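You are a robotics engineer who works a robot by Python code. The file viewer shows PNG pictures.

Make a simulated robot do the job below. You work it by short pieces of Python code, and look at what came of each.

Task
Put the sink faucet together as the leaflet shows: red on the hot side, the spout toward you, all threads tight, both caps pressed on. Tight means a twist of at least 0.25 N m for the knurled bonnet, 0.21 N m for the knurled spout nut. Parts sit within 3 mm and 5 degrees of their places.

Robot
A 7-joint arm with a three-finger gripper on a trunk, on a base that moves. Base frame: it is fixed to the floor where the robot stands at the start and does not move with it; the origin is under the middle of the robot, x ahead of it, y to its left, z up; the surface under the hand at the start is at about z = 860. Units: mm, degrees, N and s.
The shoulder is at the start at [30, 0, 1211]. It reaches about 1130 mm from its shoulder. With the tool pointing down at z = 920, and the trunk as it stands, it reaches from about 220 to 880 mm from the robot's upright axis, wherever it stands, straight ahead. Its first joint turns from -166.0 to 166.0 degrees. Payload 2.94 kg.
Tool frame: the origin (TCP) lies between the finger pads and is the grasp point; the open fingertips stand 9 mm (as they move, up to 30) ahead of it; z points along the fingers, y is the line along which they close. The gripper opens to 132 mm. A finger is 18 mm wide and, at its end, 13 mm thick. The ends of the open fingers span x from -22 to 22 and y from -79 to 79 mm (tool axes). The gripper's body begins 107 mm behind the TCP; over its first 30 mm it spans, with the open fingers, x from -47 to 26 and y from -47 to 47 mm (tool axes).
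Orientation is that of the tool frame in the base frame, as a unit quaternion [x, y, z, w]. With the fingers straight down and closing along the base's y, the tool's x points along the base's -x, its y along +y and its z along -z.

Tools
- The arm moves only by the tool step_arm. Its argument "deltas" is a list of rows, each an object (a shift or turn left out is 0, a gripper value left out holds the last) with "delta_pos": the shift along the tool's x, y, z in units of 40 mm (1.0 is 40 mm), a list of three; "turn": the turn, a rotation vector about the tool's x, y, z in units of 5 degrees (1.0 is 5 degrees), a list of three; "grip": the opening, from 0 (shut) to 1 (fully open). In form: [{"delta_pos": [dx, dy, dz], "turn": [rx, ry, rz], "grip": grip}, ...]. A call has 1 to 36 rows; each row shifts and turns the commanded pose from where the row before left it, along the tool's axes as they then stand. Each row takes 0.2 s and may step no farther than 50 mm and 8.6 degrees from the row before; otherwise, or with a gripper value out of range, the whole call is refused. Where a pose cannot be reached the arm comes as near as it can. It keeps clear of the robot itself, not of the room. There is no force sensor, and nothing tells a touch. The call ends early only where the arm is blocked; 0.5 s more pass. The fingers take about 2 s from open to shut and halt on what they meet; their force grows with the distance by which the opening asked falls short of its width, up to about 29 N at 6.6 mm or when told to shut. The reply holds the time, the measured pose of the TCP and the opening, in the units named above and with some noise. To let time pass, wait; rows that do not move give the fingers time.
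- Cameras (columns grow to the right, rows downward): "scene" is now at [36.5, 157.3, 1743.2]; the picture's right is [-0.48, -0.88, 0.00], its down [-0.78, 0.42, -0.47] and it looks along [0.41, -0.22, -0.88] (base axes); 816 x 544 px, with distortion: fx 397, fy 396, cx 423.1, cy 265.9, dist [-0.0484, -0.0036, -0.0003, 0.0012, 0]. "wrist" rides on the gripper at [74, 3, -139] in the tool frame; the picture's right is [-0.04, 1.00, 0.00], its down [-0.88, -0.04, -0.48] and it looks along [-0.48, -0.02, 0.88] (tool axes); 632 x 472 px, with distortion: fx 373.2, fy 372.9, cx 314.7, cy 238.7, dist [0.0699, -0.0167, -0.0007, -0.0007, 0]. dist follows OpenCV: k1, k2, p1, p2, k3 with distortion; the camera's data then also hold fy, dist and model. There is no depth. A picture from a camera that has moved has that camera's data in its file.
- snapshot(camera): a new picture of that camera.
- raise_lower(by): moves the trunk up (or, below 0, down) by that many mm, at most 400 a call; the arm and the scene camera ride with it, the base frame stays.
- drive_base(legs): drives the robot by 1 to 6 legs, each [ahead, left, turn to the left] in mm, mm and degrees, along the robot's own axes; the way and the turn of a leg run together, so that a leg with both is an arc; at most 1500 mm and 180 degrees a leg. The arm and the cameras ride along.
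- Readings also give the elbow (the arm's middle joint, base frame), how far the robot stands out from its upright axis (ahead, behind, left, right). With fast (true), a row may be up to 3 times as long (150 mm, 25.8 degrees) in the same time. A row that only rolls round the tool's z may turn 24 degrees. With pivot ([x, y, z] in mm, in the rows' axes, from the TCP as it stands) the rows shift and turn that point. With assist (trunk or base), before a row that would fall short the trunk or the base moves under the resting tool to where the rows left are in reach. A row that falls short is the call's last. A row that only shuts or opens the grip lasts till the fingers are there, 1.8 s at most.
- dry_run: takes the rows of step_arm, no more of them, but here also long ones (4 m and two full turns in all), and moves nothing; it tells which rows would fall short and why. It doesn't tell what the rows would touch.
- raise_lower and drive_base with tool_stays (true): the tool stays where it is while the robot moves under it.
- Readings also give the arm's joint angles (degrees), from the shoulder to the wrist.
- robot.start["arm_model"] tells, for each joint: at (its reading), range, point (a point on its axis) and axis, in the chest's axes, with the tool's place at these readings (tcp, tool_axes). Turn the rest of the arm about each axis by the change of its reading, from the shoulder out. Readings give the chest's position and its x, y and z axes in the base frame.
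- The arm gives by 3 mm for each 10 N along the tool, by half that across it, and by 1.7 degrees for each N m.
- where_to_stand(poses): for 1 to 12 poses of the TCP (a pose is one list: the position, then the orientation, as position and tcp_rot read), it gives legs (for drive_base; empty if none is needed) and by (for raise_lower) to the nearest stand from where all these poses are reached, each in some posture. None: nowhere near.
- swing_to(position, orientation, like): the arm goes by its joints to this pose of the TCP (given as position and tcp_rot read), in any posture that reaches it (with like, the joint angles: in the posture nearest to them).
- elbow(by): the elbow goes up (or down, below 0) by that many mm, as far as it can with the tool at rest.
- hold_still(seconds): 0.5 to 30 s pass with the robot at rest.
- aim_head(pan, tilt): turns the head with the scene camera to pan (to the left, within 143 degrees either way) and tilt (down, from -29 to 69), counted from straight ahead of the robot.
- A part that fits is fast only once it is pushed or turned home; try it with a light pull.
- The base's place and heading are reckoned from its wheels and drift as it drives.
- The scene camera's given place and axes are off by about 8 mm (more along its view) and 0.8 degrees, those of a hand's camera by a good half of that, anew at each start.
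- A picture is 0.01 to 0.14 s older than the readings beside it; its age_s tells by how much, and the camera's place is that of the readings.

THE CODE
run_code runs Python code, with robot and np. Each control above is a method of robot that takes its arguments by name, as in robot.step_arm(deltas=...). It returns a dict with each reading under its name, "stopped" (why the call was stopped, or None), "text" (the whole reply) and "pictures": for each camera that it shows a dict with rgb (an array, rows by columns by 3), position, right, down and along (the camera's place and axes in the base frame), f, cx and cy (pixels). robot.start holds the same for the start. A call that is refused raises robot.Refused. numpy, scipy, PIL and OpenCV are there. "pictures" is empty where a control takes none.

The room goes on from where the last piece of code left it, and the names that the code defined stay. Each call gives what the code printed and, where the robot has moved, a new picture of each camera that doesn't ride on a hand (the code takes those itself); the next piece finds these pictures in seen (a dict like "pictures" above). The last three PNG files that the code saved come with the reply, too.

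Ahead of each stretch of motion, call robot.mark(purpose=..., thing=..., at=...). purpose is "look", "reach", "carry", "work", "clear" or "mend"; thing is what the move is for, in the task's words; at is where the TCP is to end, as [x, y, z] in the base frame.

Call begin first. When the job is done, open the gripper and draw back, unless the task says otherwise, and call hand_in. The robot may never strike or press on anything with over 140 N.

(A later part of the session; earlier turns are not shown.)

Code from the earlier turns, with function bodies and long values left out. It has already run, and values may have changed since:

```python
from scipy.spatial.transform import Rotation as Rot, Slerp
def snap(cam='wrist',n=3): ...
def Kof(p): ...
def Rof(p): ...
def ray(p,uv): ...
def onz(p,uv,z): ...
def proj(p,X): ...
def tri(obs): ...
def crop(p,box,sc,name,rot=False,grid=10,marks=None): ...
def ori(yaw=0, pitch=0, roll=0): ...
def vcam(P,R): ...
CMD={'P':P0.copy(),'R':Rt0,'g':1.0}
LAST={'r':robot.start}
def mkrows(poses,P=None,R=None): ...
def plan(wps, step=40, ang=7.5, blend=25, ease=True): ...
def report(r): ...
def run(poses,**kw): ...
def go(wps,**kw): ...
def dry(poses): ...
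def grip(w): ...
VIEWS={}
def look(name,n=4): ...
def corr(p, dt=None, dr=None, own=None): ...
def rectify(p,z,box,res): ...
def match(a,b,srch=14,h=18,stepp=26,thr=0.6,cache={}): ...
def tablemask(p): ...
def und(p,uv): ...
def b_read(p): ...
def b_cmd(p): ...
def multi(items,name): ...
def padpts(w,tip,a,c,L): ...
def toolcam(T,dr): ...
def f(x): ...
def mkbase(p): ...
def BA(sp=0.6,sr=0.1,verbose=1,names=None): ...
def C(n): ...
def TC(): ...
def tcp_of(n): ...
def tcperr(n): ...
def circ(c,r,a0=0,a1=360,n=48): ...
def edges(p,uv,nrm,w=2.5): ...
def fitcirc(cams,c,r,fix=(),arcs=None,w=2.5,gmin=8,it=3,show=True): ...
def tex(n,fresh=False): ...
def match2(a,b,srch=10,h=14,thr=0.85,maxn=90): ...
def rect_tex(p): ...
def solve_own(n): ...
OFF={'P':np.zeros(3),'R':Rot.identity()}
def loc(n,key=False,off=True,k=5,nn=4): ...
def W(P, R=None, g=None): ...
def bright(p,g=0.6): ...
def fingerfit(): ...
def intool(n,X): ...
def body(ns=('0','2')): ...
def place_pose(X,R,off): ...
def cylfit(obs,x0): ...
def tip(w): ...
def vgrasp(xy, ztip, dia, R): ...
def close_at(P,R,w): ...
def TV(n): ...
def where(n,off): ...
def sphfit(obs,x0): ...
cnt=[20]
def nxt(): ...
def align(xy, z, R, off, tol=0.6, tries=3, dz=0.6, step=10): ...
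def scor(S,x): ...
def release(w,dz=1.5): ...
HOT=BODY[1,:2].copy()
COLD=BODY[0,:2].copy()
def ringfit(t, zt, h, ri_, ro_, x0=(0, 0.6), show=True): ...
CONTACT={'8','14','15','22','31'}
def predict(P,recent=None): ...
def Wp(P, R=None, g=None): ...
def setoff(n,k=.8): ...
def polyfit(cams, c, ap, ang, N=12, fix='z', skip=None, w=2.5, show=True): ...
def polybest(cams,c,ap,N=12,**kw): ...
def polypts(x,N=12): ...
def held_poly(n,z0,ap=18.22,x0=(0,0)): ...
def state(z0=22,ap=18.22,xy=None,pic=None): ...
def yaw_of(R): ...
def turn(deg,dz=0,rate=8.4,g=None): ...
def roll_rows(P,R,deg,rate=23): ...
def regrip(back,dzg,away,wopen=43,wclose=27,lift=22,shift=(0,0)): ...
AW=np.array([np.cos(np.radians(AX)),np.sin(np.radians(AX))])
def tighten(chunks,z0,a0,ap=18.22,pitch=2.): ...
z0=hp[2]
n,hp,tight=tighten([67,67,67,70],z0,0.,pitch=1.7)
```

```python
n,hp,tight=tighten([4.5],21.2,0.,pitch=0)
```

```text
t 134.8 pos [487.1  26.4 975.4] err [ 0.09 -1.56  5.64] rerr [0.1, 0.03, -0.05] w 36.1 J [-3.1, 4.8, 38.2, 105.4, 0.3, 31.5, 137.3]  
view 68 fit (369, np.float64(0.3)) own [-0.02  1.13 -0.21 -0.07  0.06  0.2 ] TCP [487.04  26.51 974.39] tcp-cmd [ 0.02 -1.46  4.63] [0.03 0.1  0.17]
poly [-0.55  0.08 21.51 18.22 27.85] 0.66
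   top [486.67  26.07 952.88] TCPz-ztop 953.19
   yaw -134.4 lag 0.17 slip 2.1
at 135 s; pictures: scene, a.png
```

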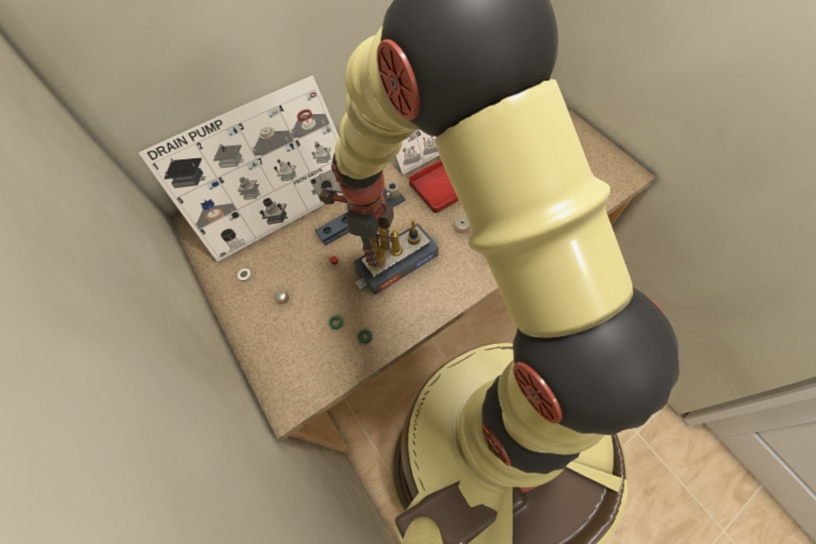

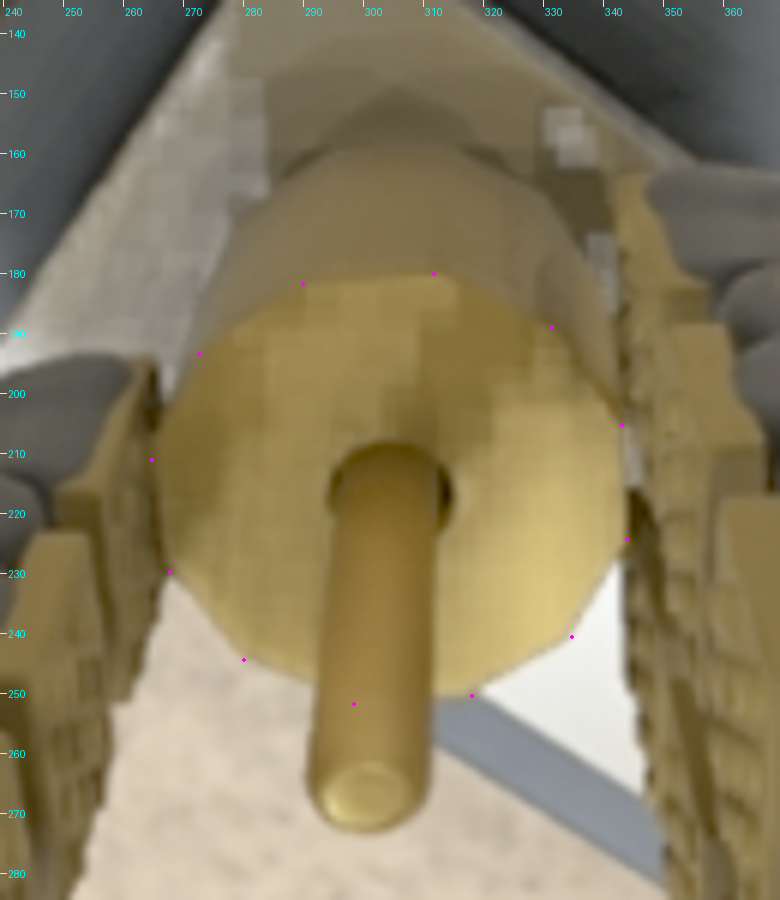

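```python
P=CMD['P']+[0,0,1.5]; R=CMD['R']
rows=[(P,R,42/132),(P,R,None)]+roll_rows(P,R,-120); R2=rows[-1][1]; rows+=[(P,R2,None),(P,R2,27/132)]
run(rows)
n,hp=state(z0=19.5); z0=hp[2]
n,hp,tight=tighten([25,25,25,25,20],z0,0.,pitch=1.7)
```

```text
t 137.7 pos [486.8  26.4 978.3] err [-0.21 -1.56  7.04] rerr [-0.36, -0.09, 0.05] w 36.1 J [-3.4, 4.6, 38.0, 105.5, -0.5, 31.7, 18.3]  
view 69 fit (407, np.float64(0.3)) own [ 0.38 -0.47 -0.92  0.05  0.01 -0.02] TCP [487.7   26.4  976.66] tcp-cmd [ 0.68 -1.57  5.39] [-0.32 -0.04 -0.  ]
poly [ 0.81 -1.39 18.7  18.22 29.73] 0.87
   top [486.57  25.15 957.96] TCPz-ztop 957.16
t 138.7 pos [487.6  25.2 977.6] err [ 0.59 -2.76  6.46] rerr [-0.26, -0.05, 0.15] w 36.7 J [-3.4, 4.5, 38.1, 105.6, -0.4, 31.6, 43.0]  
view 70 fit (406, np.float64(0.26)) own [-0.52 -0.12 -0.56  0.01 -0.    0.16] TCP [486.77  26.07 976.88] tcp-cmd [-0.24 -1.89  5.74] [-0.28 -0.05  0.3 ]
poly [ 0.78  0.88 15.72 18.22 14.96] 0.77
   top [486.73  27.17 961.16] TCPz-ztop 958.18
   yaw -39.4 lag 0.3 slip -15.0
at 139 s; pictures: scene, a.png
```

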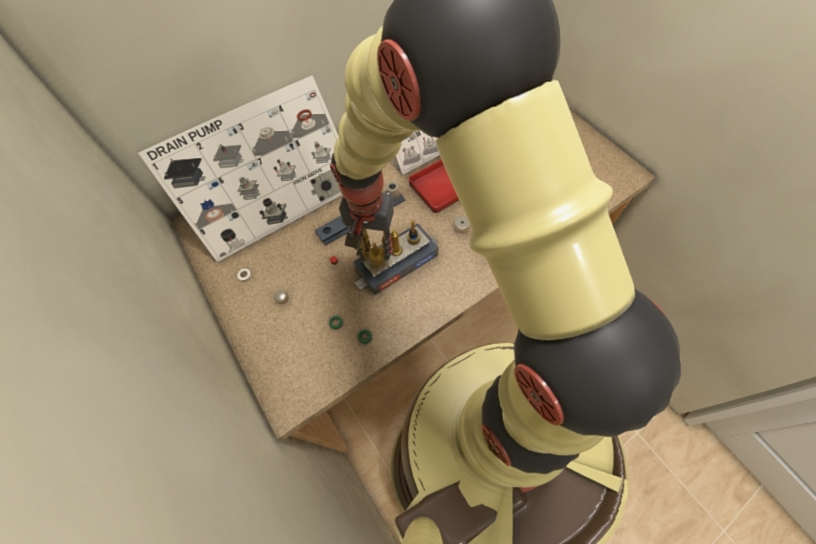

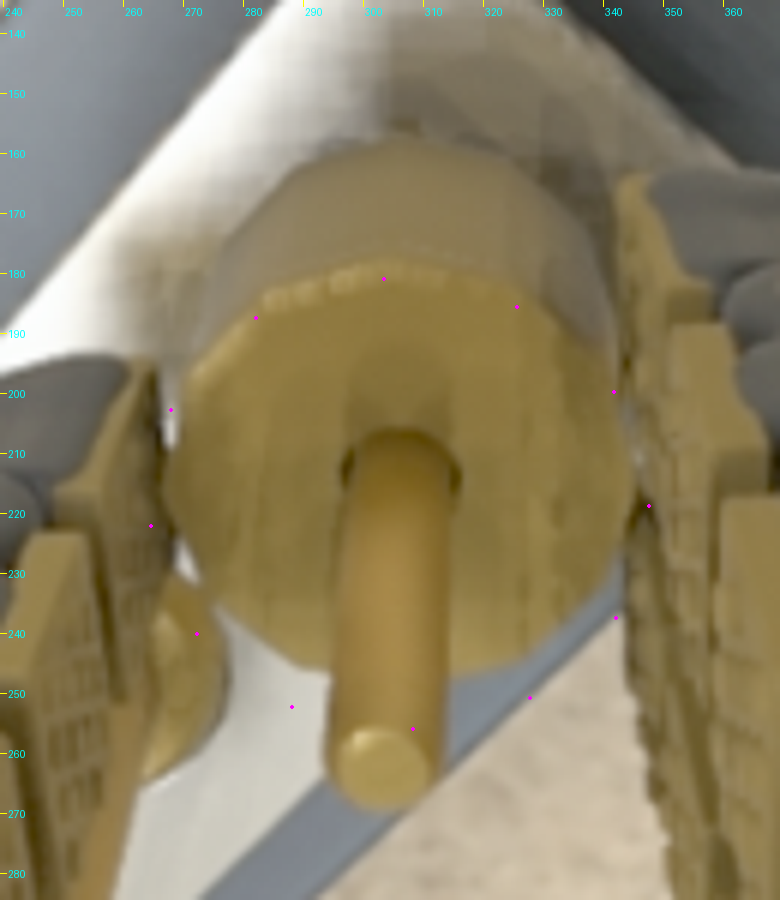

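```python
print(LAST['r']['text'])
def bstate(zt,ap=18.22,pic='a.png',xy=None):
    # the nut's own angle in the room, from its top rim at a known height
    n=nxt(); c=loc(n,off=False); CONTACT.add(n); P,R=tcp_of(n); t=TV(n)
    hp=polybest([t],[0,0.2,P[2]-zt],ap,fix='zr',skip=lambda a: 60<abs(a)<120)
    ang=(yaw_of(R)-hp[4])%30; lag=tcperr(n)[1][2]
    print('   yaw',round(yaw_of(R),1),'lag',round(lag,2),'in pads',round(hp[4],1),'nut angle',round(ang,1))
    if pic: crop(bright(c,.6),(240,135,370,285),6,pic,marks=proj(t,polypts(hp)))
    return n,hp,ang,lag
bstate(953.1)
turn(21,rate=5.3)
bstate(953.1)
```

```text
t: 138.7
position: [487.6, 25.2, 977.6]
tcp_rot: [0.336, 0.942, -0.002, 0.001]
width: 36.7
joint angles: [-3.4, 4.5, 38.1, 105.6, -0.4, 31.6, 43.0]
elbow: [229.9, 11.3, 1576.7]
joints allow a turn about the tool's z of: [130.0, -210.0]
trunk travel left (down, up): [-281.0, 259.0]
robot x, y, heading: [3.7, -0.6, -0.1]
stands out: [541.0, 270.0, 273.0, 270.0]
chest position: [5.0, -0.6, 1215.7]
chest axes: [[1.0, -0.0001, -0.0037], [0.0001, 1.0, -0.0005], [0.0037, 0.0005, 1.0]]
head pan, tilt: [-28.4, 62.0]
view 71 fit (407, np.float64(0.26)) own [-0.53 -0.12 -0.56  0.01 -0.    0.16] TCP [486.77  26.07 976.88] tcp-cmd [-0.24 -1.89  5.74] [-0.28 -0.05  0.3 ]
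poly [-0.36  0.64 23.78 18.22 15.61] 0.24
   yaw -39.1 lag 0.3 in pads 15.6 nut angle 5.3
t 139.9 pos [486.4  27.8 976.9] err [-0.61 -0.16  5.76] rerr [0.21, 0.12, 0.15] w 36.7 J [-3.2, 4.8, 38.0, 105.4, 0.4, 32.0, 63.1]  
view 72 fit (417, np.float64(0.28)) own [ 0.42 -0.52 -0.81 -0.13 -0.    0.07] TCP [486.66  27.18 976.46] tcp-cmd [-0.35 -0.78  5.32] [0.1  0.21 0.23]
poly [-1.35  0.19 23.36 18.22  0.1 ] 0.59
   yaw -60.2 lag 0.23 in pads 0.1 nut angle 29.7
at 140 s; pictures: scene, a.png
```

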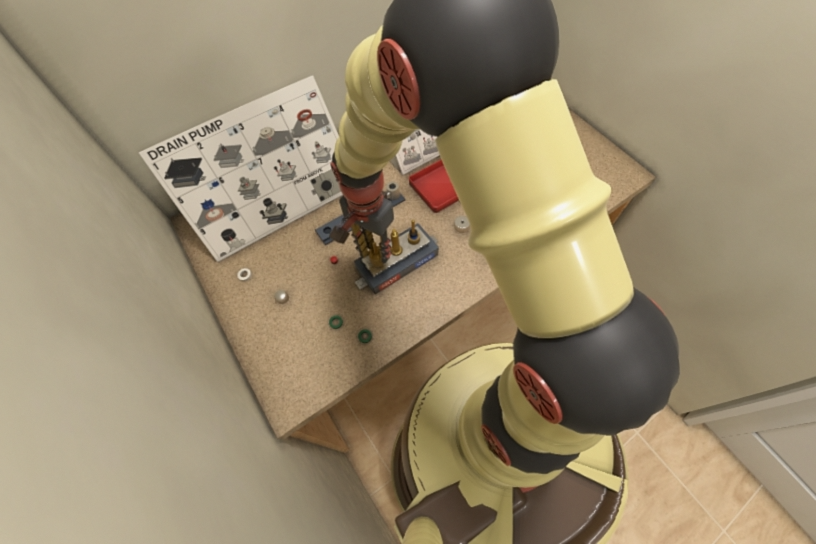

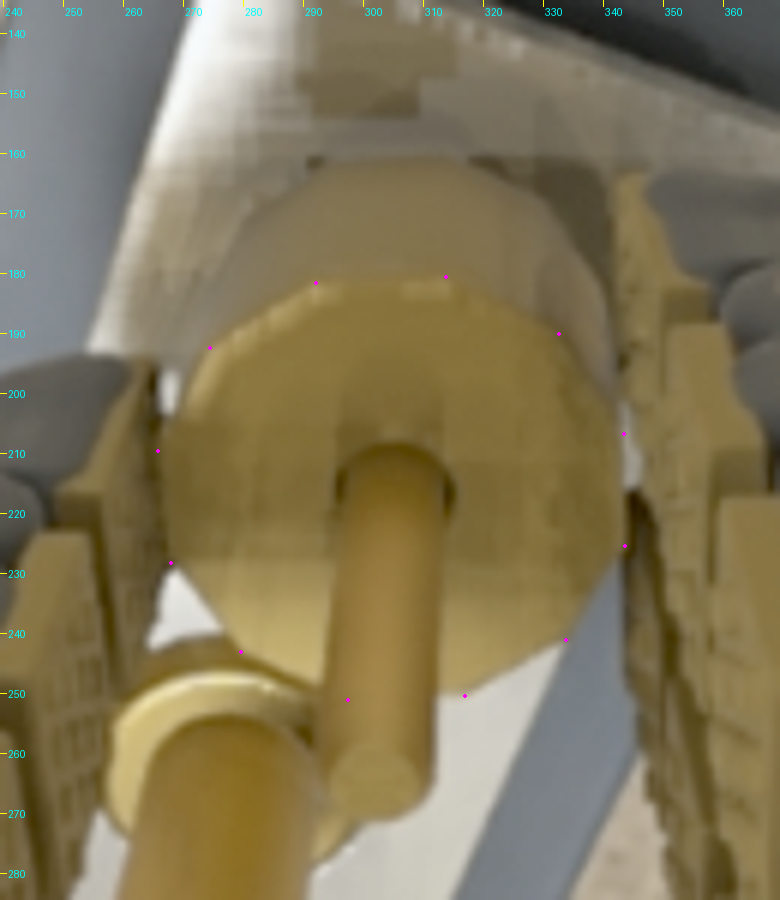

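```python
nl=str(cnt[0]); P,R=tcp_of(nl); d=np.array([*(np.array([487.0,26.35])-P[:2]),965.5-P[2]]); print(d)
P0_=CMD['P'].copy(); R=CMD['R']; R2=R*Rot.from_euler('z',-30,degrees=True)
run([(P0_,R,42/132),(P0_+d*.3,R*Rot.from_euler('z',-7.5,degrees=True),None),(P0_+d*.6,R*Rot.from_euler('z',-15,degrees=True),None),(P0_+d*.9,R*Rot.from_euler('z',-22.5,degrees=True),None),(P0_+d,R2,None),(P0_+d,R2,None),(P0_+d,R2,0)])
bstate(953.1)
turn(12,rate=4)
bstate(953.1)
turn(12,rate=4)
bstate(953.1); print(LAST['r']['chest position'])
```

```text
[  0.34  -0.83 -10.96]
t 142.7 pos [487.8  27.  965.6] err [ 0.45 -0.13  5.42] rerr [-0.08, 0.12, 0.03] w 36.0 J [-3.2, 5.7, 38.6, 105.0, 0.0, 30.7, 33.7]  
view 73 fit (391, np.float64(0.28)) own [-0.23 -0.8  -0.17  0.01  0.03 -0.03] TCP [487.56  26.22 965.74] tcp-cmd [ 0.21 -0.91  5.55] [-0.07  0.15 -0.01]
poly [ 0.07  0.08 12.64 18.22 29.47] 0.26
   yaw -30.4 lag -0.01 in pads 29.5 nut angle 0.1
t 143.7 pos [487.6  25.2 965.8] err [ 0.25 -1.93  5.62] rerr [0.04, 0.09, 0.21] w 36.1 J [-3.1, 5.6, 38.7, 105.1, 0.2, 30.5, 45.0]  
view 74 fit (409, np.float64(0.26)) own [-0.59  0.03 -0.56 -0.07 -0.06  0.15] TCP [487.39  25.44 965.59] tcp-cmd [ 0.04 -1.69  5.41] [-0.04 -0.02  0.43]
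poly [ 0.5   0.66 12.49 18.22 20.88] 0.44
   yaw -42.0 lag 0.43 in pads 20.9 nut angle 27.1
t 144.6 pos [486.1  26.2 966.5] err [-1.25 -0.93  6.32] rerr [0.05, 0.34, 0.31] w 36.1 J [-3.1, 5.7, 38.6, 105.0, 0.1, 30.8, 57.2]  
view 75 fit (407, np.float64(0.28)) own [ 0.11  0.09 -0.74 -0.09 -0.    0.14] TCP [486.73  26.18 965.38] tcp-cmd [-0.63 -0.95  5.2 ] [-0.07  0.34  0.45]
poly [-0.46  0.56 12.28 18.22 11.  ] 0.29
   yaw -54.0 lag 0.45 in pads 11.0 nut angle 25.0
[4.2, 2.2, 1215.3]
at 145 s; pictures: scene, a.png
```

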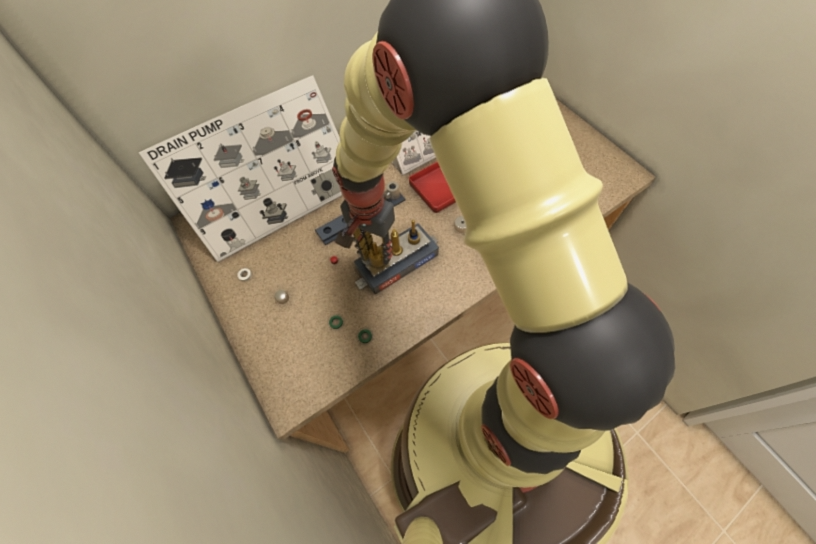

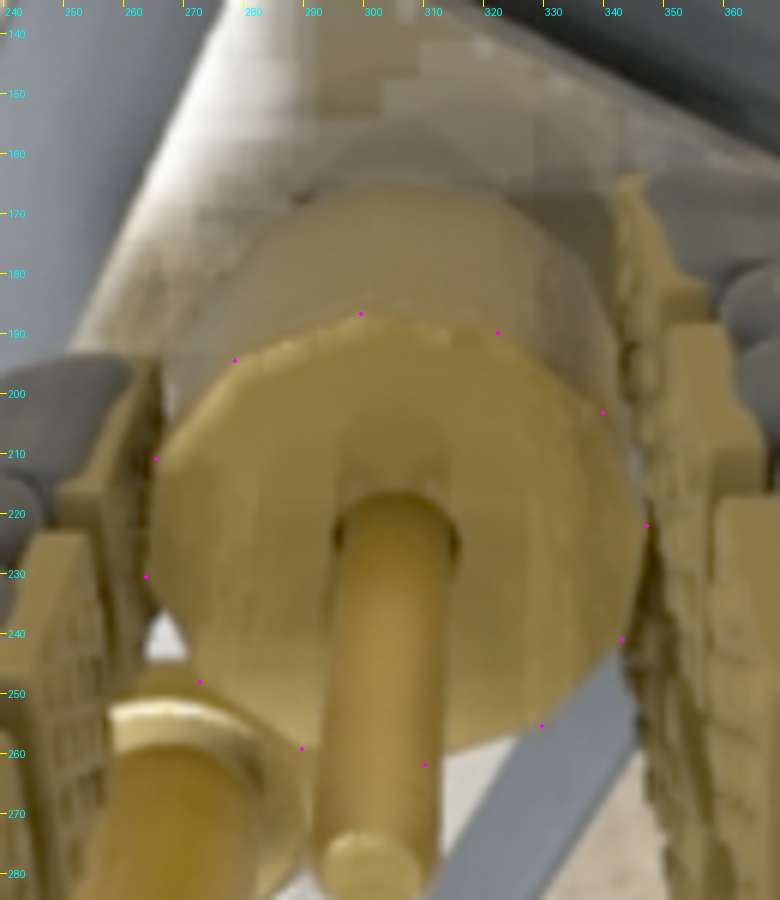

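```python
def look(name,n=4):
    p=snap('wrist',n); r=LAST['r']; p['Pm']=np.array(r['position']); p['Rm']=Rot.from_quat(r['tcp_rot']); p['Pc']=CMD['P'].copy(); p['Rc']=CMD['R']; p['width']=r['width']; p['trunk']=-r['trunk travel left (down, up)'][0]-275
    VIEWS[name]=p; return p
def trunk(): return -LAST['r']['trunk travel left (down, up)'][0]-275
def predict(P):
    ns=[k for k in VIEWS if k not in CONTACT and k!='1' and 'own' in VIEWS[k]]
    X=np.array([VIEWS[k]['Pc'] for k in ns]); Y=np.array([tcperr(k)[0]-[0,0,VIEWS[k].get('trunk',0)*.75] for k in ns])
    def kern(A,B): d=((A[:,None]-B[None])**2/np.array([250,250,200])**2).sum(-1); return 1.5*np.exp(-d/2)+1
    return (kern(np.array([P],float),X)@np.linalg.solve(kern(X,X)+.5*np.eye(len(X)),Y))[0]+[0,0,trunk()*.75]
print(trunk())
robot.mark(purpose='clear',thing='knurled bonnet',at=[*HOT,1036])
release(46,dz=0)
setoff(str(cnt[0]),1)
robot.mark(purpose='reach',thing='knurled bonnet',at=[431.5,-547.3,906])
Rg=ori(3.4-30)
wp=[W([*HOT,1040]),W([480,-150,1097]),Wp([440,-500,1097],Rg),Wp([431.5,-548,1030],Rg),Wp([431.5,-547.3,945],Rg,50)]
pl=plan(wp,blend=25); dry(pl); run(pl); print(trunk())
n=nxt(); c=loc(n,key=True); vB2=n
pb2=polybest([c],[431.5,-547.3,891],18.2)
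crop(bright(c,.8),(0,0,632,472),2.2,'a.png',grid=20,marks=proj(c,polypts(pb2)))
```

```text
6.0
t 145.7 pos [486.8  26.1 964.8] err [-0.55 -1.03  4.62] rerr [-0.0, -0.02, -0.26] w 45.5 J [-3.1, 5.5, 38.7, 105.2, 0.1, 30.3, 57.6]  
every row is in reach
t 151.0 pos [ 429.5 -545.   941.8] err [-3.19  0.75  2.97] rerr [0.25, 0.06, -0.47] w 49.5 J [53.9, 34.6, 27.2, 71.9, 0.2, 46.2, -27.0]  
6.0
view 76 fit (386, np.float64(0.37)) own [ 0.19 -1.41  0.02  0.09 -0.08  0.02] TCP [ 429.97 -545.91  942.04] tcp-cmd [-2.71 -0.16  3.2 ] [ 0.29 -0.   -0.38]
poly [ 431.59 -547.24  891.     18.19    3.06] 0.25
at 151 s; pictures: scene, a.png
```

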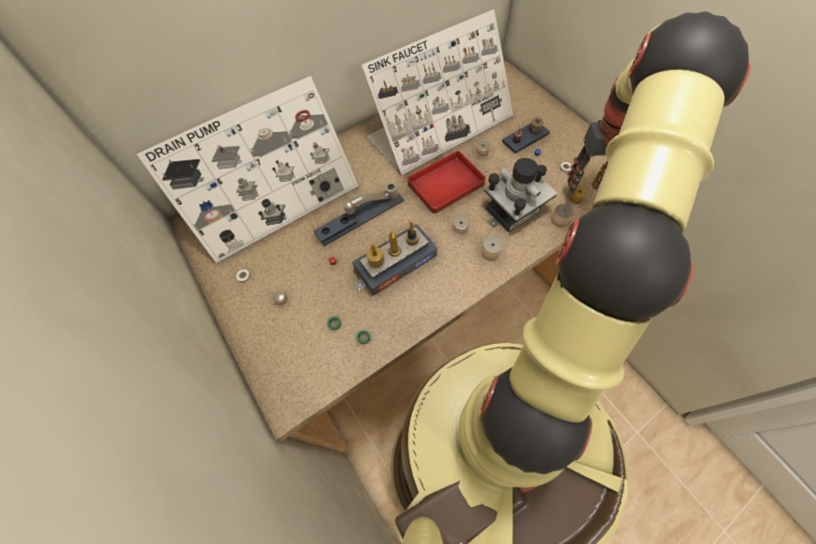

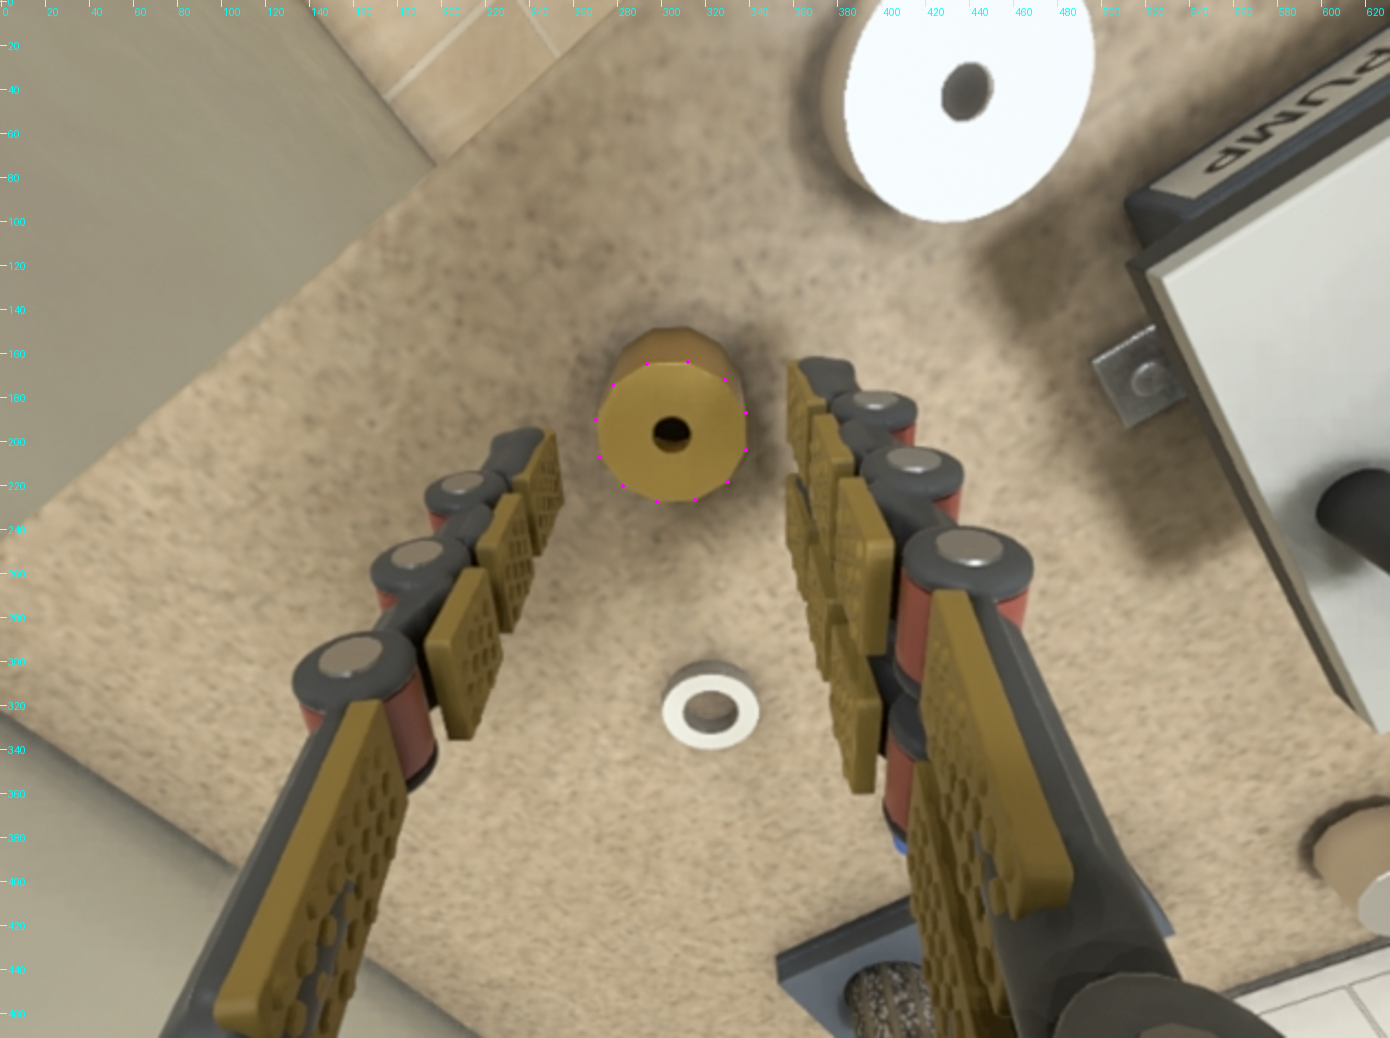

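```python
setoff(n,1)
Pg=np.array([*pb2[:2],891-15+tip(36)])
pl=plan([W(Pg+[0,0,22],Rg),W(Pg,Rg)],step=15); pl+=[(pl[-1][0],pl[-1][1],None),(pl[-1][0],pl[-1][1],0),(pl[-1][0],pl[-1][1],None)]
run(pl)
n=nxt(); c=loc(n); ng=n; hp=held_poly(n,tcp_of(n)[0][2]-891.0); print(tcp_of(n)[0][2]-891.0)
robot.mark(purpose='carry',thing='knurled bonnet',at=[*COLD,978])
Rs=ori(-35); off=np.array([hp[0],hp[1],hp[2]]); P=tcp_of(n)[0]
wp=[W(P+[0,0,12]),W(P+[0,0,130]),W([440,-520,1112]),W([485,-250,1112],Rs),Wp(place_pose([*COLD,1055],Rs,off)+[0,-15,0],Rs),Wp(place_pose([*COLD,1038],Rs,off),Rs),Wp(place_pose([*COLD,1016],Rs,off),Rs)]
pl=plan(wp,blend=25); dry(pl); run(pl); print(trunk())
n=nxt(); c=loc(n,key=True); hp=held_poly(n,hp[2]+1); print(where(n,hp[:3]),COLD)
crop(bright(c,.8),(0,0,632,472),2.2,'a.png',grid=20,marks=np.r_[proj(TV(n),polypts(hp)),proj(c,circ([*COLD,933],14.55,n=24))])
```

```text
t 153.2 pos [ 431.9 -545.8  907.8] err [-2.4   1.28  4.55] rerr [0.47, 0.14, -0.59] w 36.1 J [53.9, 37.7, 27.9, 70.4, 0.4, 44.0, -27.2]  
view 77 fit (365, np.float64(0.35)) own [-0.38 -1.91 -1.09  0.08 -0.06  0.06] TCP [ 431.47 -548.22  907.4 ] tcp-cmd [-2.84 -1.13  4.14] [ 0.51 -0.   -0.5 ]
poly [ 1.11  0.33 16.02 18.22 29.84] 0.16
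16.39502899910474
every row is in reach
t 158.2 pos [ 500.4  -75.1 1031.5] err [ 0.69 -0.06  5.23] rerr [0.11, -0.03, -0.28] w 36.1 J [9.1, 2.3, 34.6, 103.5, 0.0, 39.4, 26.1]  
6.0
view 78 fit (415, np.float64(0.3)) own [ 0.31  0.36 -0.02 -0.09 -0.05 -0.02] TCP [ 500.77  -74.84 1031.46] tcp-cmd [1.06 0.2  5.19] [-0.04 -0.02 -0.28]
poly [ 0.57  0.18 17.12 18.22  0.06] 0.37
[ 500.42  -74.38 1014.34] [498.79 -74.78]
at 158 s; pictures: scene, a.png
```

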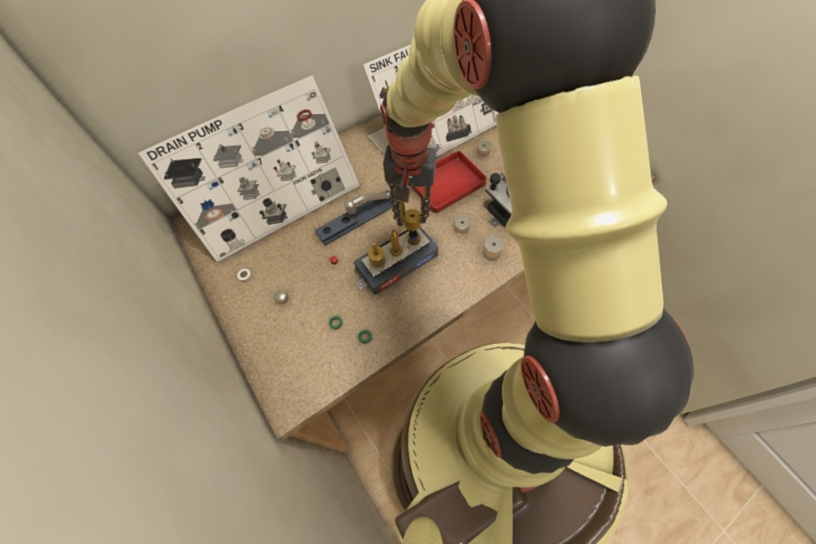

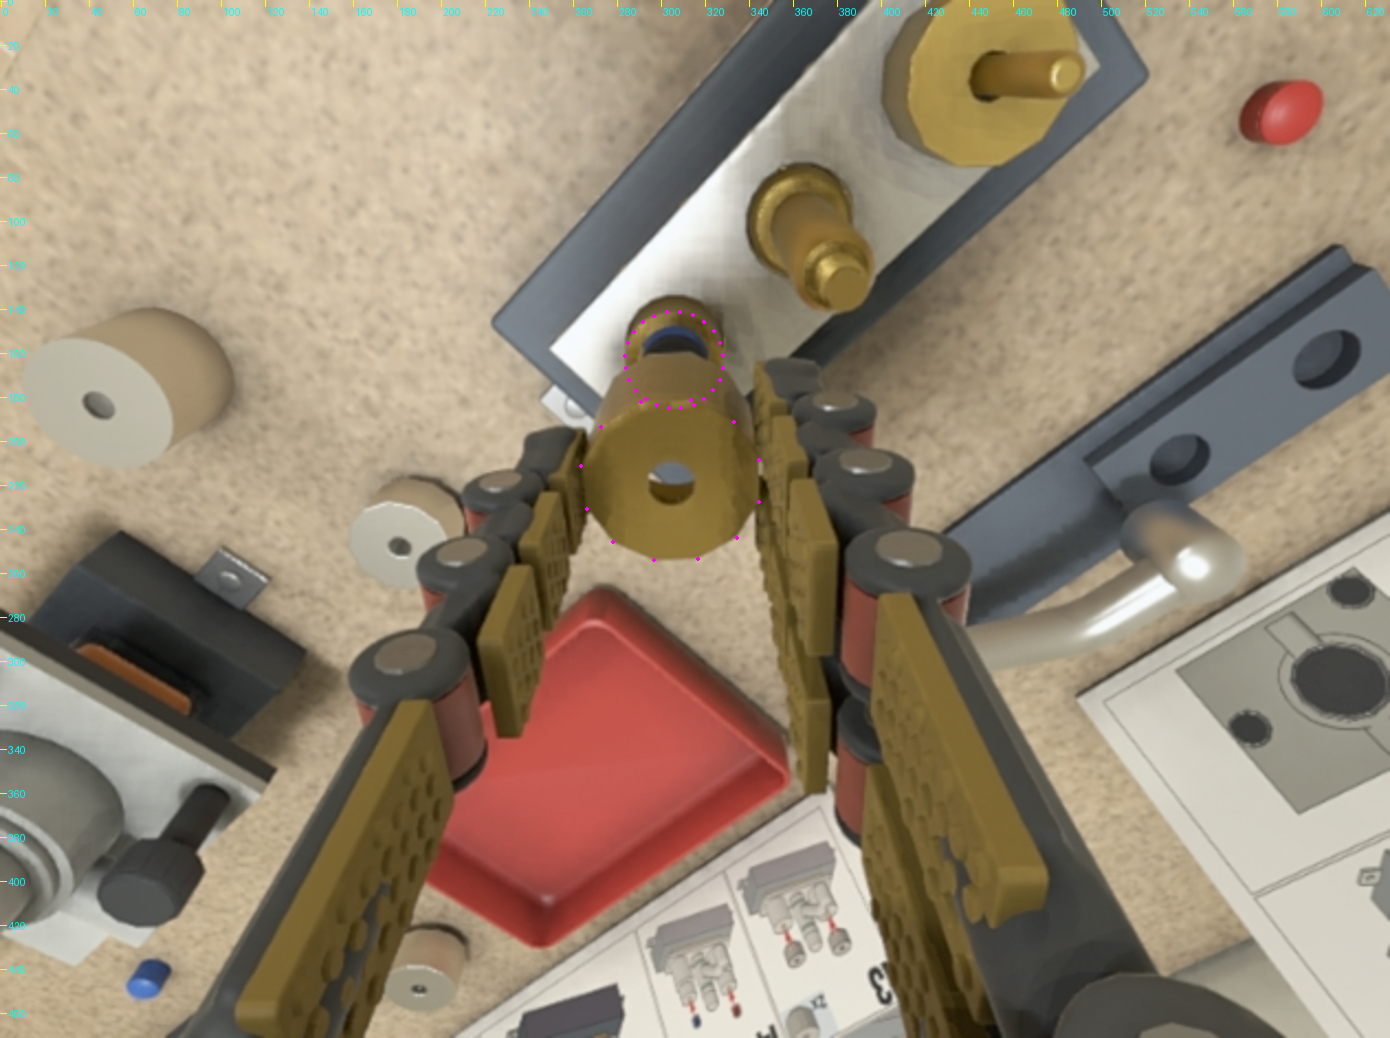

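```python
print(cnt,CMD['P'],yaw_of(CMD['R']),LAST['r']['t'],OFF['P'])
n=str(cnt[0]); t=TV(n)
hh=fitcirc([t],[hp[0],hp[1],hp[2]],4.85,fix='z',w=2.5)
ztop=hp[2]; off=np.array([(hp[0]+hh[0])/2,(hp[1]+hh[1])/2,ztop]); print(off)
n,ok=align(COLD,1008.5,Rs,off,tol=1.1,tries=2,dz=0)
assert ok
go([W(place_pose([*COLD,1005],Rs,off),Rs),W(place_pose([*COLD,995],Rs,off),Rs)],step=5,blend=.3)
n=nxt(); c=loc(n); e=where(n,off); print('end',e,e[:2]-COLD); held_poly(n,ztop)
crop(bright(c,.6),(250,145,360,265),6,'a.png')
```

```text
[78] [ 499.71  -75.04 1026.27] -35.0 158.2 [0.83 0.04 5.3 ]
circle [ 0.69  0.23 17.12  4.95] n [60] med 0.08
[ 0.63  0.2  17.12]
t 158.9 pos [ 498.4  -75.2 1026.3] err [0.05 0.14 5.98] rerr [-0.01, -0.01, -0.36] w 36.1 J [9.2, 2.5, 35.0, 103.7, 0.0, 38.6, 26.0]  
view 79 fit (427, np.float64(0.3)) own [ 0.69 -0.3  -0.22 -0.06 -0.04 -0.04] TCP [ 498.86  -75.34 1025.87] tcp-cmd [0.51 0.01 5.55] [-0.06 -0.01 -0.35]
   end [ 498.47  -74.82 1008.75] miss [-0.32 -0.05]
t 160.3 pos [ 500.   -75.6 1010.5] err [ 1.22 -0.4   3.96] rerr [0.09, -0.04, -0.38] w 36.1 J [9.3, 3.6, 35.9, 103.3, 0.0, 37.0, 25.9]  
view 80 fit (420, np.float64(0.31)) own [ 0.16 -1.04  0.17 -0.09  0.03 -0.04] TCP [ 500.05  -75.99 1011.24] tcp-cmd [ 1.27 -0.79  4.7 ] [-0.08  0.01 -0.37]
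end [499.65 -75.48 994.12] [ 0.86 -0.7 ]
poly [ 0.72  0.19 16.87 18.22  0.07] 0.28
at 160 s; pictures: scene, a.png
```

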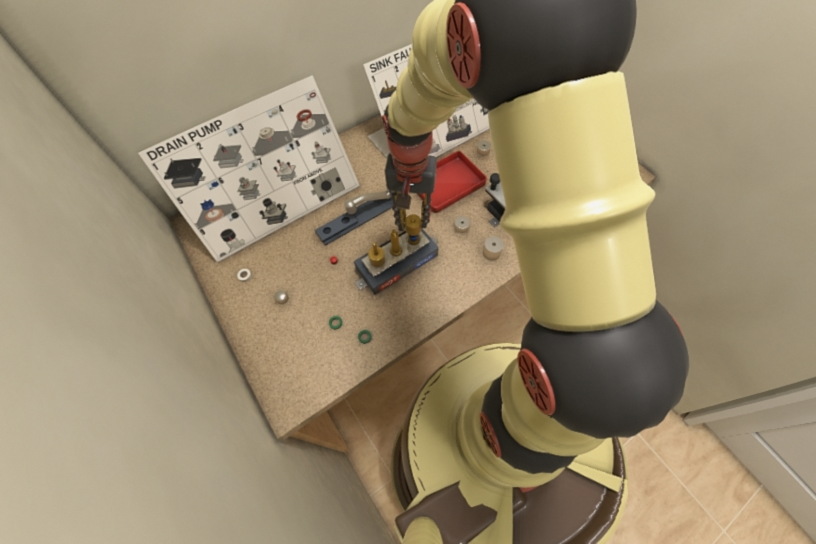

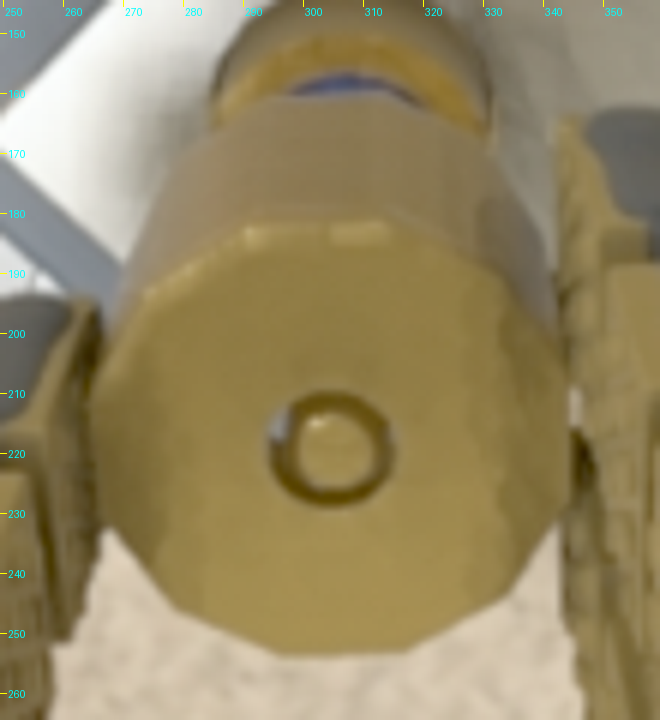

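```python
n,ok=align(COLD,967.5,Rs,off,tol=1.2,tries=2,dz=.3,step=15)
assert ok
go([W(place_pose([*COLD,966],Rs,off),Rs),W(place_pose([*COLD,955.8],Rs,off),Rs)],step=3.5,blend=.3)
n,hp=state(z0=ztop); 
assert abs(tcp_of(n)[0][2]-ztop-958.3)<1.0
robot.mark(purpose='work',thing='knurled bonnet',at=[*COLD,972])
turn(119,rate=13.5)
n,hp=state(z0=ztop,pic='a.png'); print(yaw_of(CMD['R']),trunk())
```

```text
t 161.4 pos [498.1 -76.3 984.7] err [-0.04 -1.74  4.97] rerr [0.08, -0.03, -0.39] w 36.1 J [9.3, 5.5, 37.4, 103.0, 0.0, 33.8, 25.9]  
view 81 fit (431, np.float64(0.3)) own [ 0.37  0.16 -0.12 -0.08  0.   -0.01] TCP [498.74 -76.22 985.17] tcp-cmd [ 0.6  -1.66  5.44] [-0.08 -0.02 -0.38]
   end [498.35 -75.7  968.06] miss [-0.44 -0.93]
t 162.8 pos [499.  -74.3 974.5] err [ 0.36 -0.48  7.07] rerr [0.09, -0.04, -0.39] w 36.1 J [9.2, 6.5, 38.0, 102.5, 0.0, 32.8, 26.0]  
view 82 fit (416, np.float64(0.31)) own [ 0.49 -0.52 -0.33 -0.11 -0.02  0.01] TCP [499.46 -75.47 975.01] tcp-cmd [ 0.82 -1.65  7.57] [-0.06 -0.03 -0.38]
poly [ 0.86  0.3  16.85 18.22  0.09] 0.36
   top [498.94 -74.74 958.16] TCPz-ztop 957.89
t 165.0 pos [497.6 -76.  974.6] err [-1.04 -2.18  7.17] rerr [0.04, 0.24, -0.24] w 36.1 J [9.2, 6.6, 38.0, 102.5, -0.1, 33.0, 145.0]  
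view 83 fit (290, np.float64(0.3)) own [ 0.56  1.08  0.02 -0.   -0.03 -0.02] TCP [498.01 -75.19 974.39] tcp-cmd [-0.63 -1.37  6.96] [-0.04  0.24 -0.22]
poly [ 0.23  0.22 17.6  18.22 29.75] 0.59
   top [498.24 -75.3  956.8 ] TCPz-ztop 957.28
-153.88684007372913 6.0
at 165 s; pictures: scene, a.png
```

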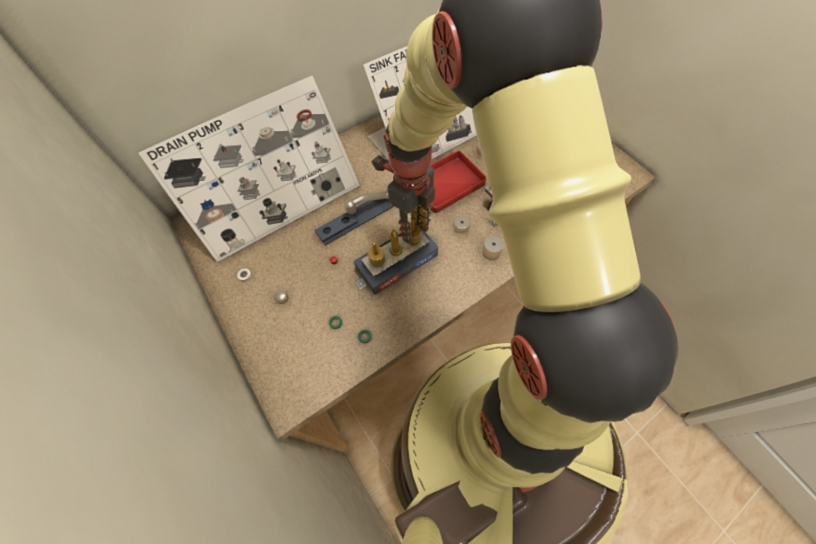

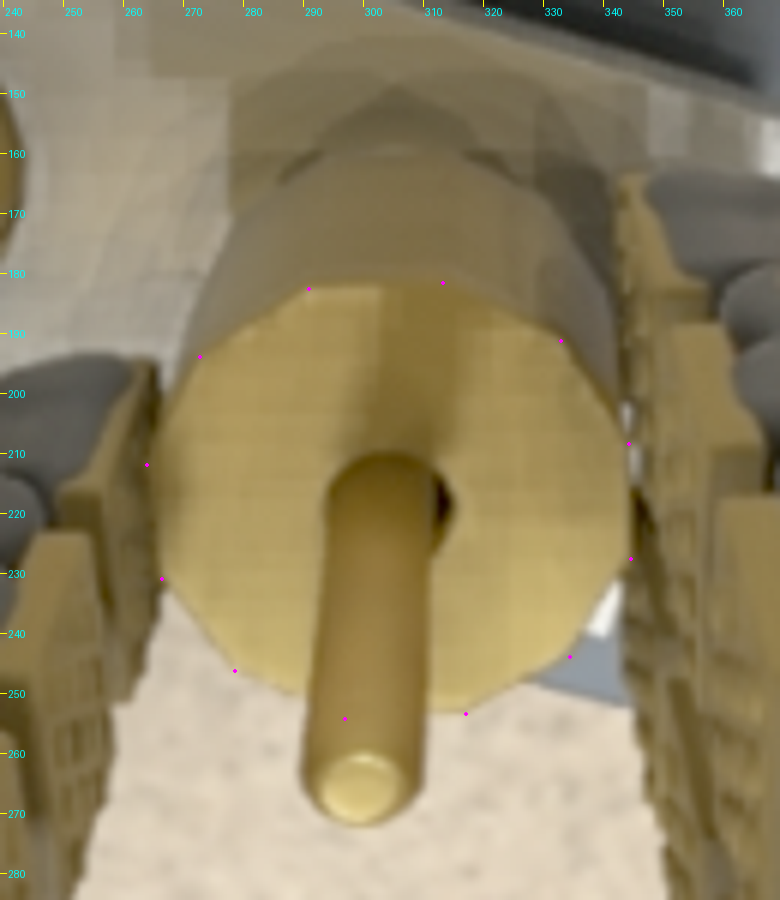

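```python
def stroke(deg=120,fwd=None,wopen=42.5,dP=(0,0,0),rate=17):
    P=CMD['P'].copy(); R=CMD['R']; P2=P+np.array(dP,float)
    rows=[(P,R,wopen/132)]
    if np.any(dP): rows+=[(P2,R*Rot.from_euler('z',-8,degrees=True),None)]; rows+=roll_rows(P2,rows[-1][1],-(deg-8))
    else: rows+=roll_rows(P2,R,-deg,24)
    R2=rows[-1][1]; rows+=[(P2,R2,None),(P2,R2,0)]
    fwd=deg if fwd is None else fwd
    if fwd: rows+=roll_rows(P2,R2,fwd,rate)
    return run(rows)
top=957.4; tot=119
for i in range(7):
    stroke(dP=(0.3,0.6,0) if i==0 else (0,0,-1.5) if i in (2,5) else (0,0,0)); tot+=120; top-=.56
    n,hp,ang,lag=bstate(top); hq=held_poly(n,hp[2]); print('total',tot,'top',where(n,hq[:3]),'expected',round(top,1),'trunk',trunk())
    if lag>.25 or 4<hp[4]<26: break
```

```text
t 170.3 pos [498.8 -74.7 973.1] err [-0.14 -1.48  5.67] rerr [0.04, 0.24, -0.35] w 36.1 J [9.1, 6.7, 38.1, 102.6, 0.0, 32.6, 145.0]  
view 84 fit (298, np.float64(0.32)) own [-0.48  0.55 -0.71 -0.    0.01  0.  ] TCP [498.67 -74.86 972.03] tcp-cmd [-0.27 -1.64  4.59] [ 0.01  0.2  -0.3 ]
poly [-0.38  0.13 15.19 18.22 29.74] 0.64
   yaw -154.2 lag -0.3 in pads 29.7 nut angle 26.1
poly [-0.39  0.2  15.23 18.22 29.09] 0.58
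total 239 top [498.35 -75.2  956.8 ] expected 956.8 trunk 6.0
t 175.3 pos [498.1 -75.6 971.7] err [-0.84 -2.38  4.27] rerr [-0.24, 0.42, -0.35] w 36.1 J [9.1, 6.9, 38.0, 102.5, -0.2, 32.8, 145.3]  
view 85 fit (296, np.float64(0.32)) own [ 0.37  0.64 -0.68  0.13 -0.01  0.07] TCP [498.78 -74.83 971.39] tcp-cmd [-0.16 -1.61  3.96] [-0.07  0.41 -0.27]
poly [-0.43  0.11 15.11 18.22 29.64] 0.35
   yaw -154.2 lag -0.27 in pads 29.6 nut angle 26.2
poly [-0.42  0.17 15.12 18.22 29.25] 0.39
total 359 top [498.36 -75.18 956.28] expected 956.3 trunk 6.0
t 180.4 pos [497.9 -75.7 971.7] err [-1.04 -2.48  5.77] rerr [0.01, 0.36, 0.01] w 36.1 J [9.1, 7.0, 37.9, 102.5, -0.1, 32.7, 144.9]  
view 86 fit (296, np.float64(0.3)) own [ 0.59  0.62 -0.42  0.02 -0.01 -0.05] TCP [498.59 -74.94 971.36] tcp-cmd [-0.34 -1.72  5.43] [-0.01  0.33 -0.06]
poly [-0.26  0.12 15.64 18.22 29.1 ] 0.38
   yaw -153.9 lag -0.06 in pads 29.1 nut angle 26.9
poly [-0.29  0.16 15.7  18.22 28.8 ] 0.43
total 479 top [498.31 -75.2  955.66] expected 955.7 trunk 6.0
t 185.3 pos [497.8 -75.8 971.4] err [-1.14 -2.58  5.47] rerr [0.11, -0.09, -0.46] w 36.1 J [9.3, 6.8, 38.0, 102.8, 0.3, 32.2, 144.7]  
view 87 fit (296, np.float64(0.32)) own [-0.4   0.63 -0.52  0.02 -0.    0.01] TCP [498.48 -74.99 971.15] tcp-cmd [-0.46 -1.77  5.21] [ 0.12 -0.09 -0.37]
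poly [-0.23  0.22 15.99 18.22  0.89] 0.63
   yaw -154.3 lag -0.37 in pads 0.9 nut angle 24.9
poly [-0.23  0.22 16.04 18.22  0.04] 0.62
total 599 top [498.4  -75.25 955.11] expected 955.2 trunk 6.0
t 190.4 pos [499.1 -75.4 969.9] err [ 0.16 -2.18  3.97] rerr [-0.07, 0.22, -0.57] w 36.1 J [9.1, 7.1, 38.0, 102.5, -0.1, 32.5, 145.4]  
view 88 fit (290, np.float64(0.3)) own [ 0.33  0.81 -0.64  0.05 -0.    0.09] TCP [498.88 -74.81 969.91] tcp-cmd [-0.05 -1.58  3.98] [ 0.01  0.26 -0.43]
poly [-0.61  0.15 15.31 18.22  0.57] 0.63
   yaw -154.3 lag -0.43 in pads 0.6 nut angle 25.1
poly [-0.52  0.19 15.11 18.22 29.81] 0.46
total 719 top [498.43 -75.19 954.81] expected 954.6 trunk 6.0
t 195.5 pos [498.4 -74.7 968.5] err [-0.54 -1.48  4.07] rerr [-0.07, 0.22, -0.35] w 36.1 J [9.1, 7.1, 37.9, 102.7, 0.0, 32.3, 145.1]  
view 89 fit (289, np.float64(0.28)) own [0.21 0.47 0.22 0.07 0.06 0.16] TCP [498.63 -74.92 969.06] tcp-cmd [-0.31 -1.7   4.63] [ 0.02  0.24 -0.15]
poly [-0.37  0.17 15.02 18.22  0.38] 0.61
   yaw -154.0 lag -0.15 in pads 0.4 nut angle 25.6
poly [-0.34  0.22 14.91 18.22 29.92] 0.7
total 839 top [498.36 -75.26 954.16] expected 954.0 trunk 6.0
t 200.2 pos [498.5 -74.8 968.6] err [-0.44 -1.58  4.17] rerr [-0.05, 0.11, -0.21] w 36.1 J [9.2, 7.1, 38.1, 102.6, 0.2, 32.1, 144.6]  
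view 90 fit (288, np.float64(0.29)) own [ 0.24 -0.44 -0.42  0.08  0.04  0.08] TCP [498.74 -74.87 968.44] tcp-cmd [-0.2  -1.65  4.  ] [ 0.09  0.11 -0.13]
poly [-0.53  0.15 14.96 18.22  0.9 ] 0.71
   yaw -154.0 lag -0.13 in pads 0.9 nut angle 25.1
poly [-0.22  0.21 14.14 18.22  1.17] 0.77
total 959 top [498.6  -75.13 954.29] expected 953.5 trunk 6.0
at 200 s; pictures: scene, a.png
```

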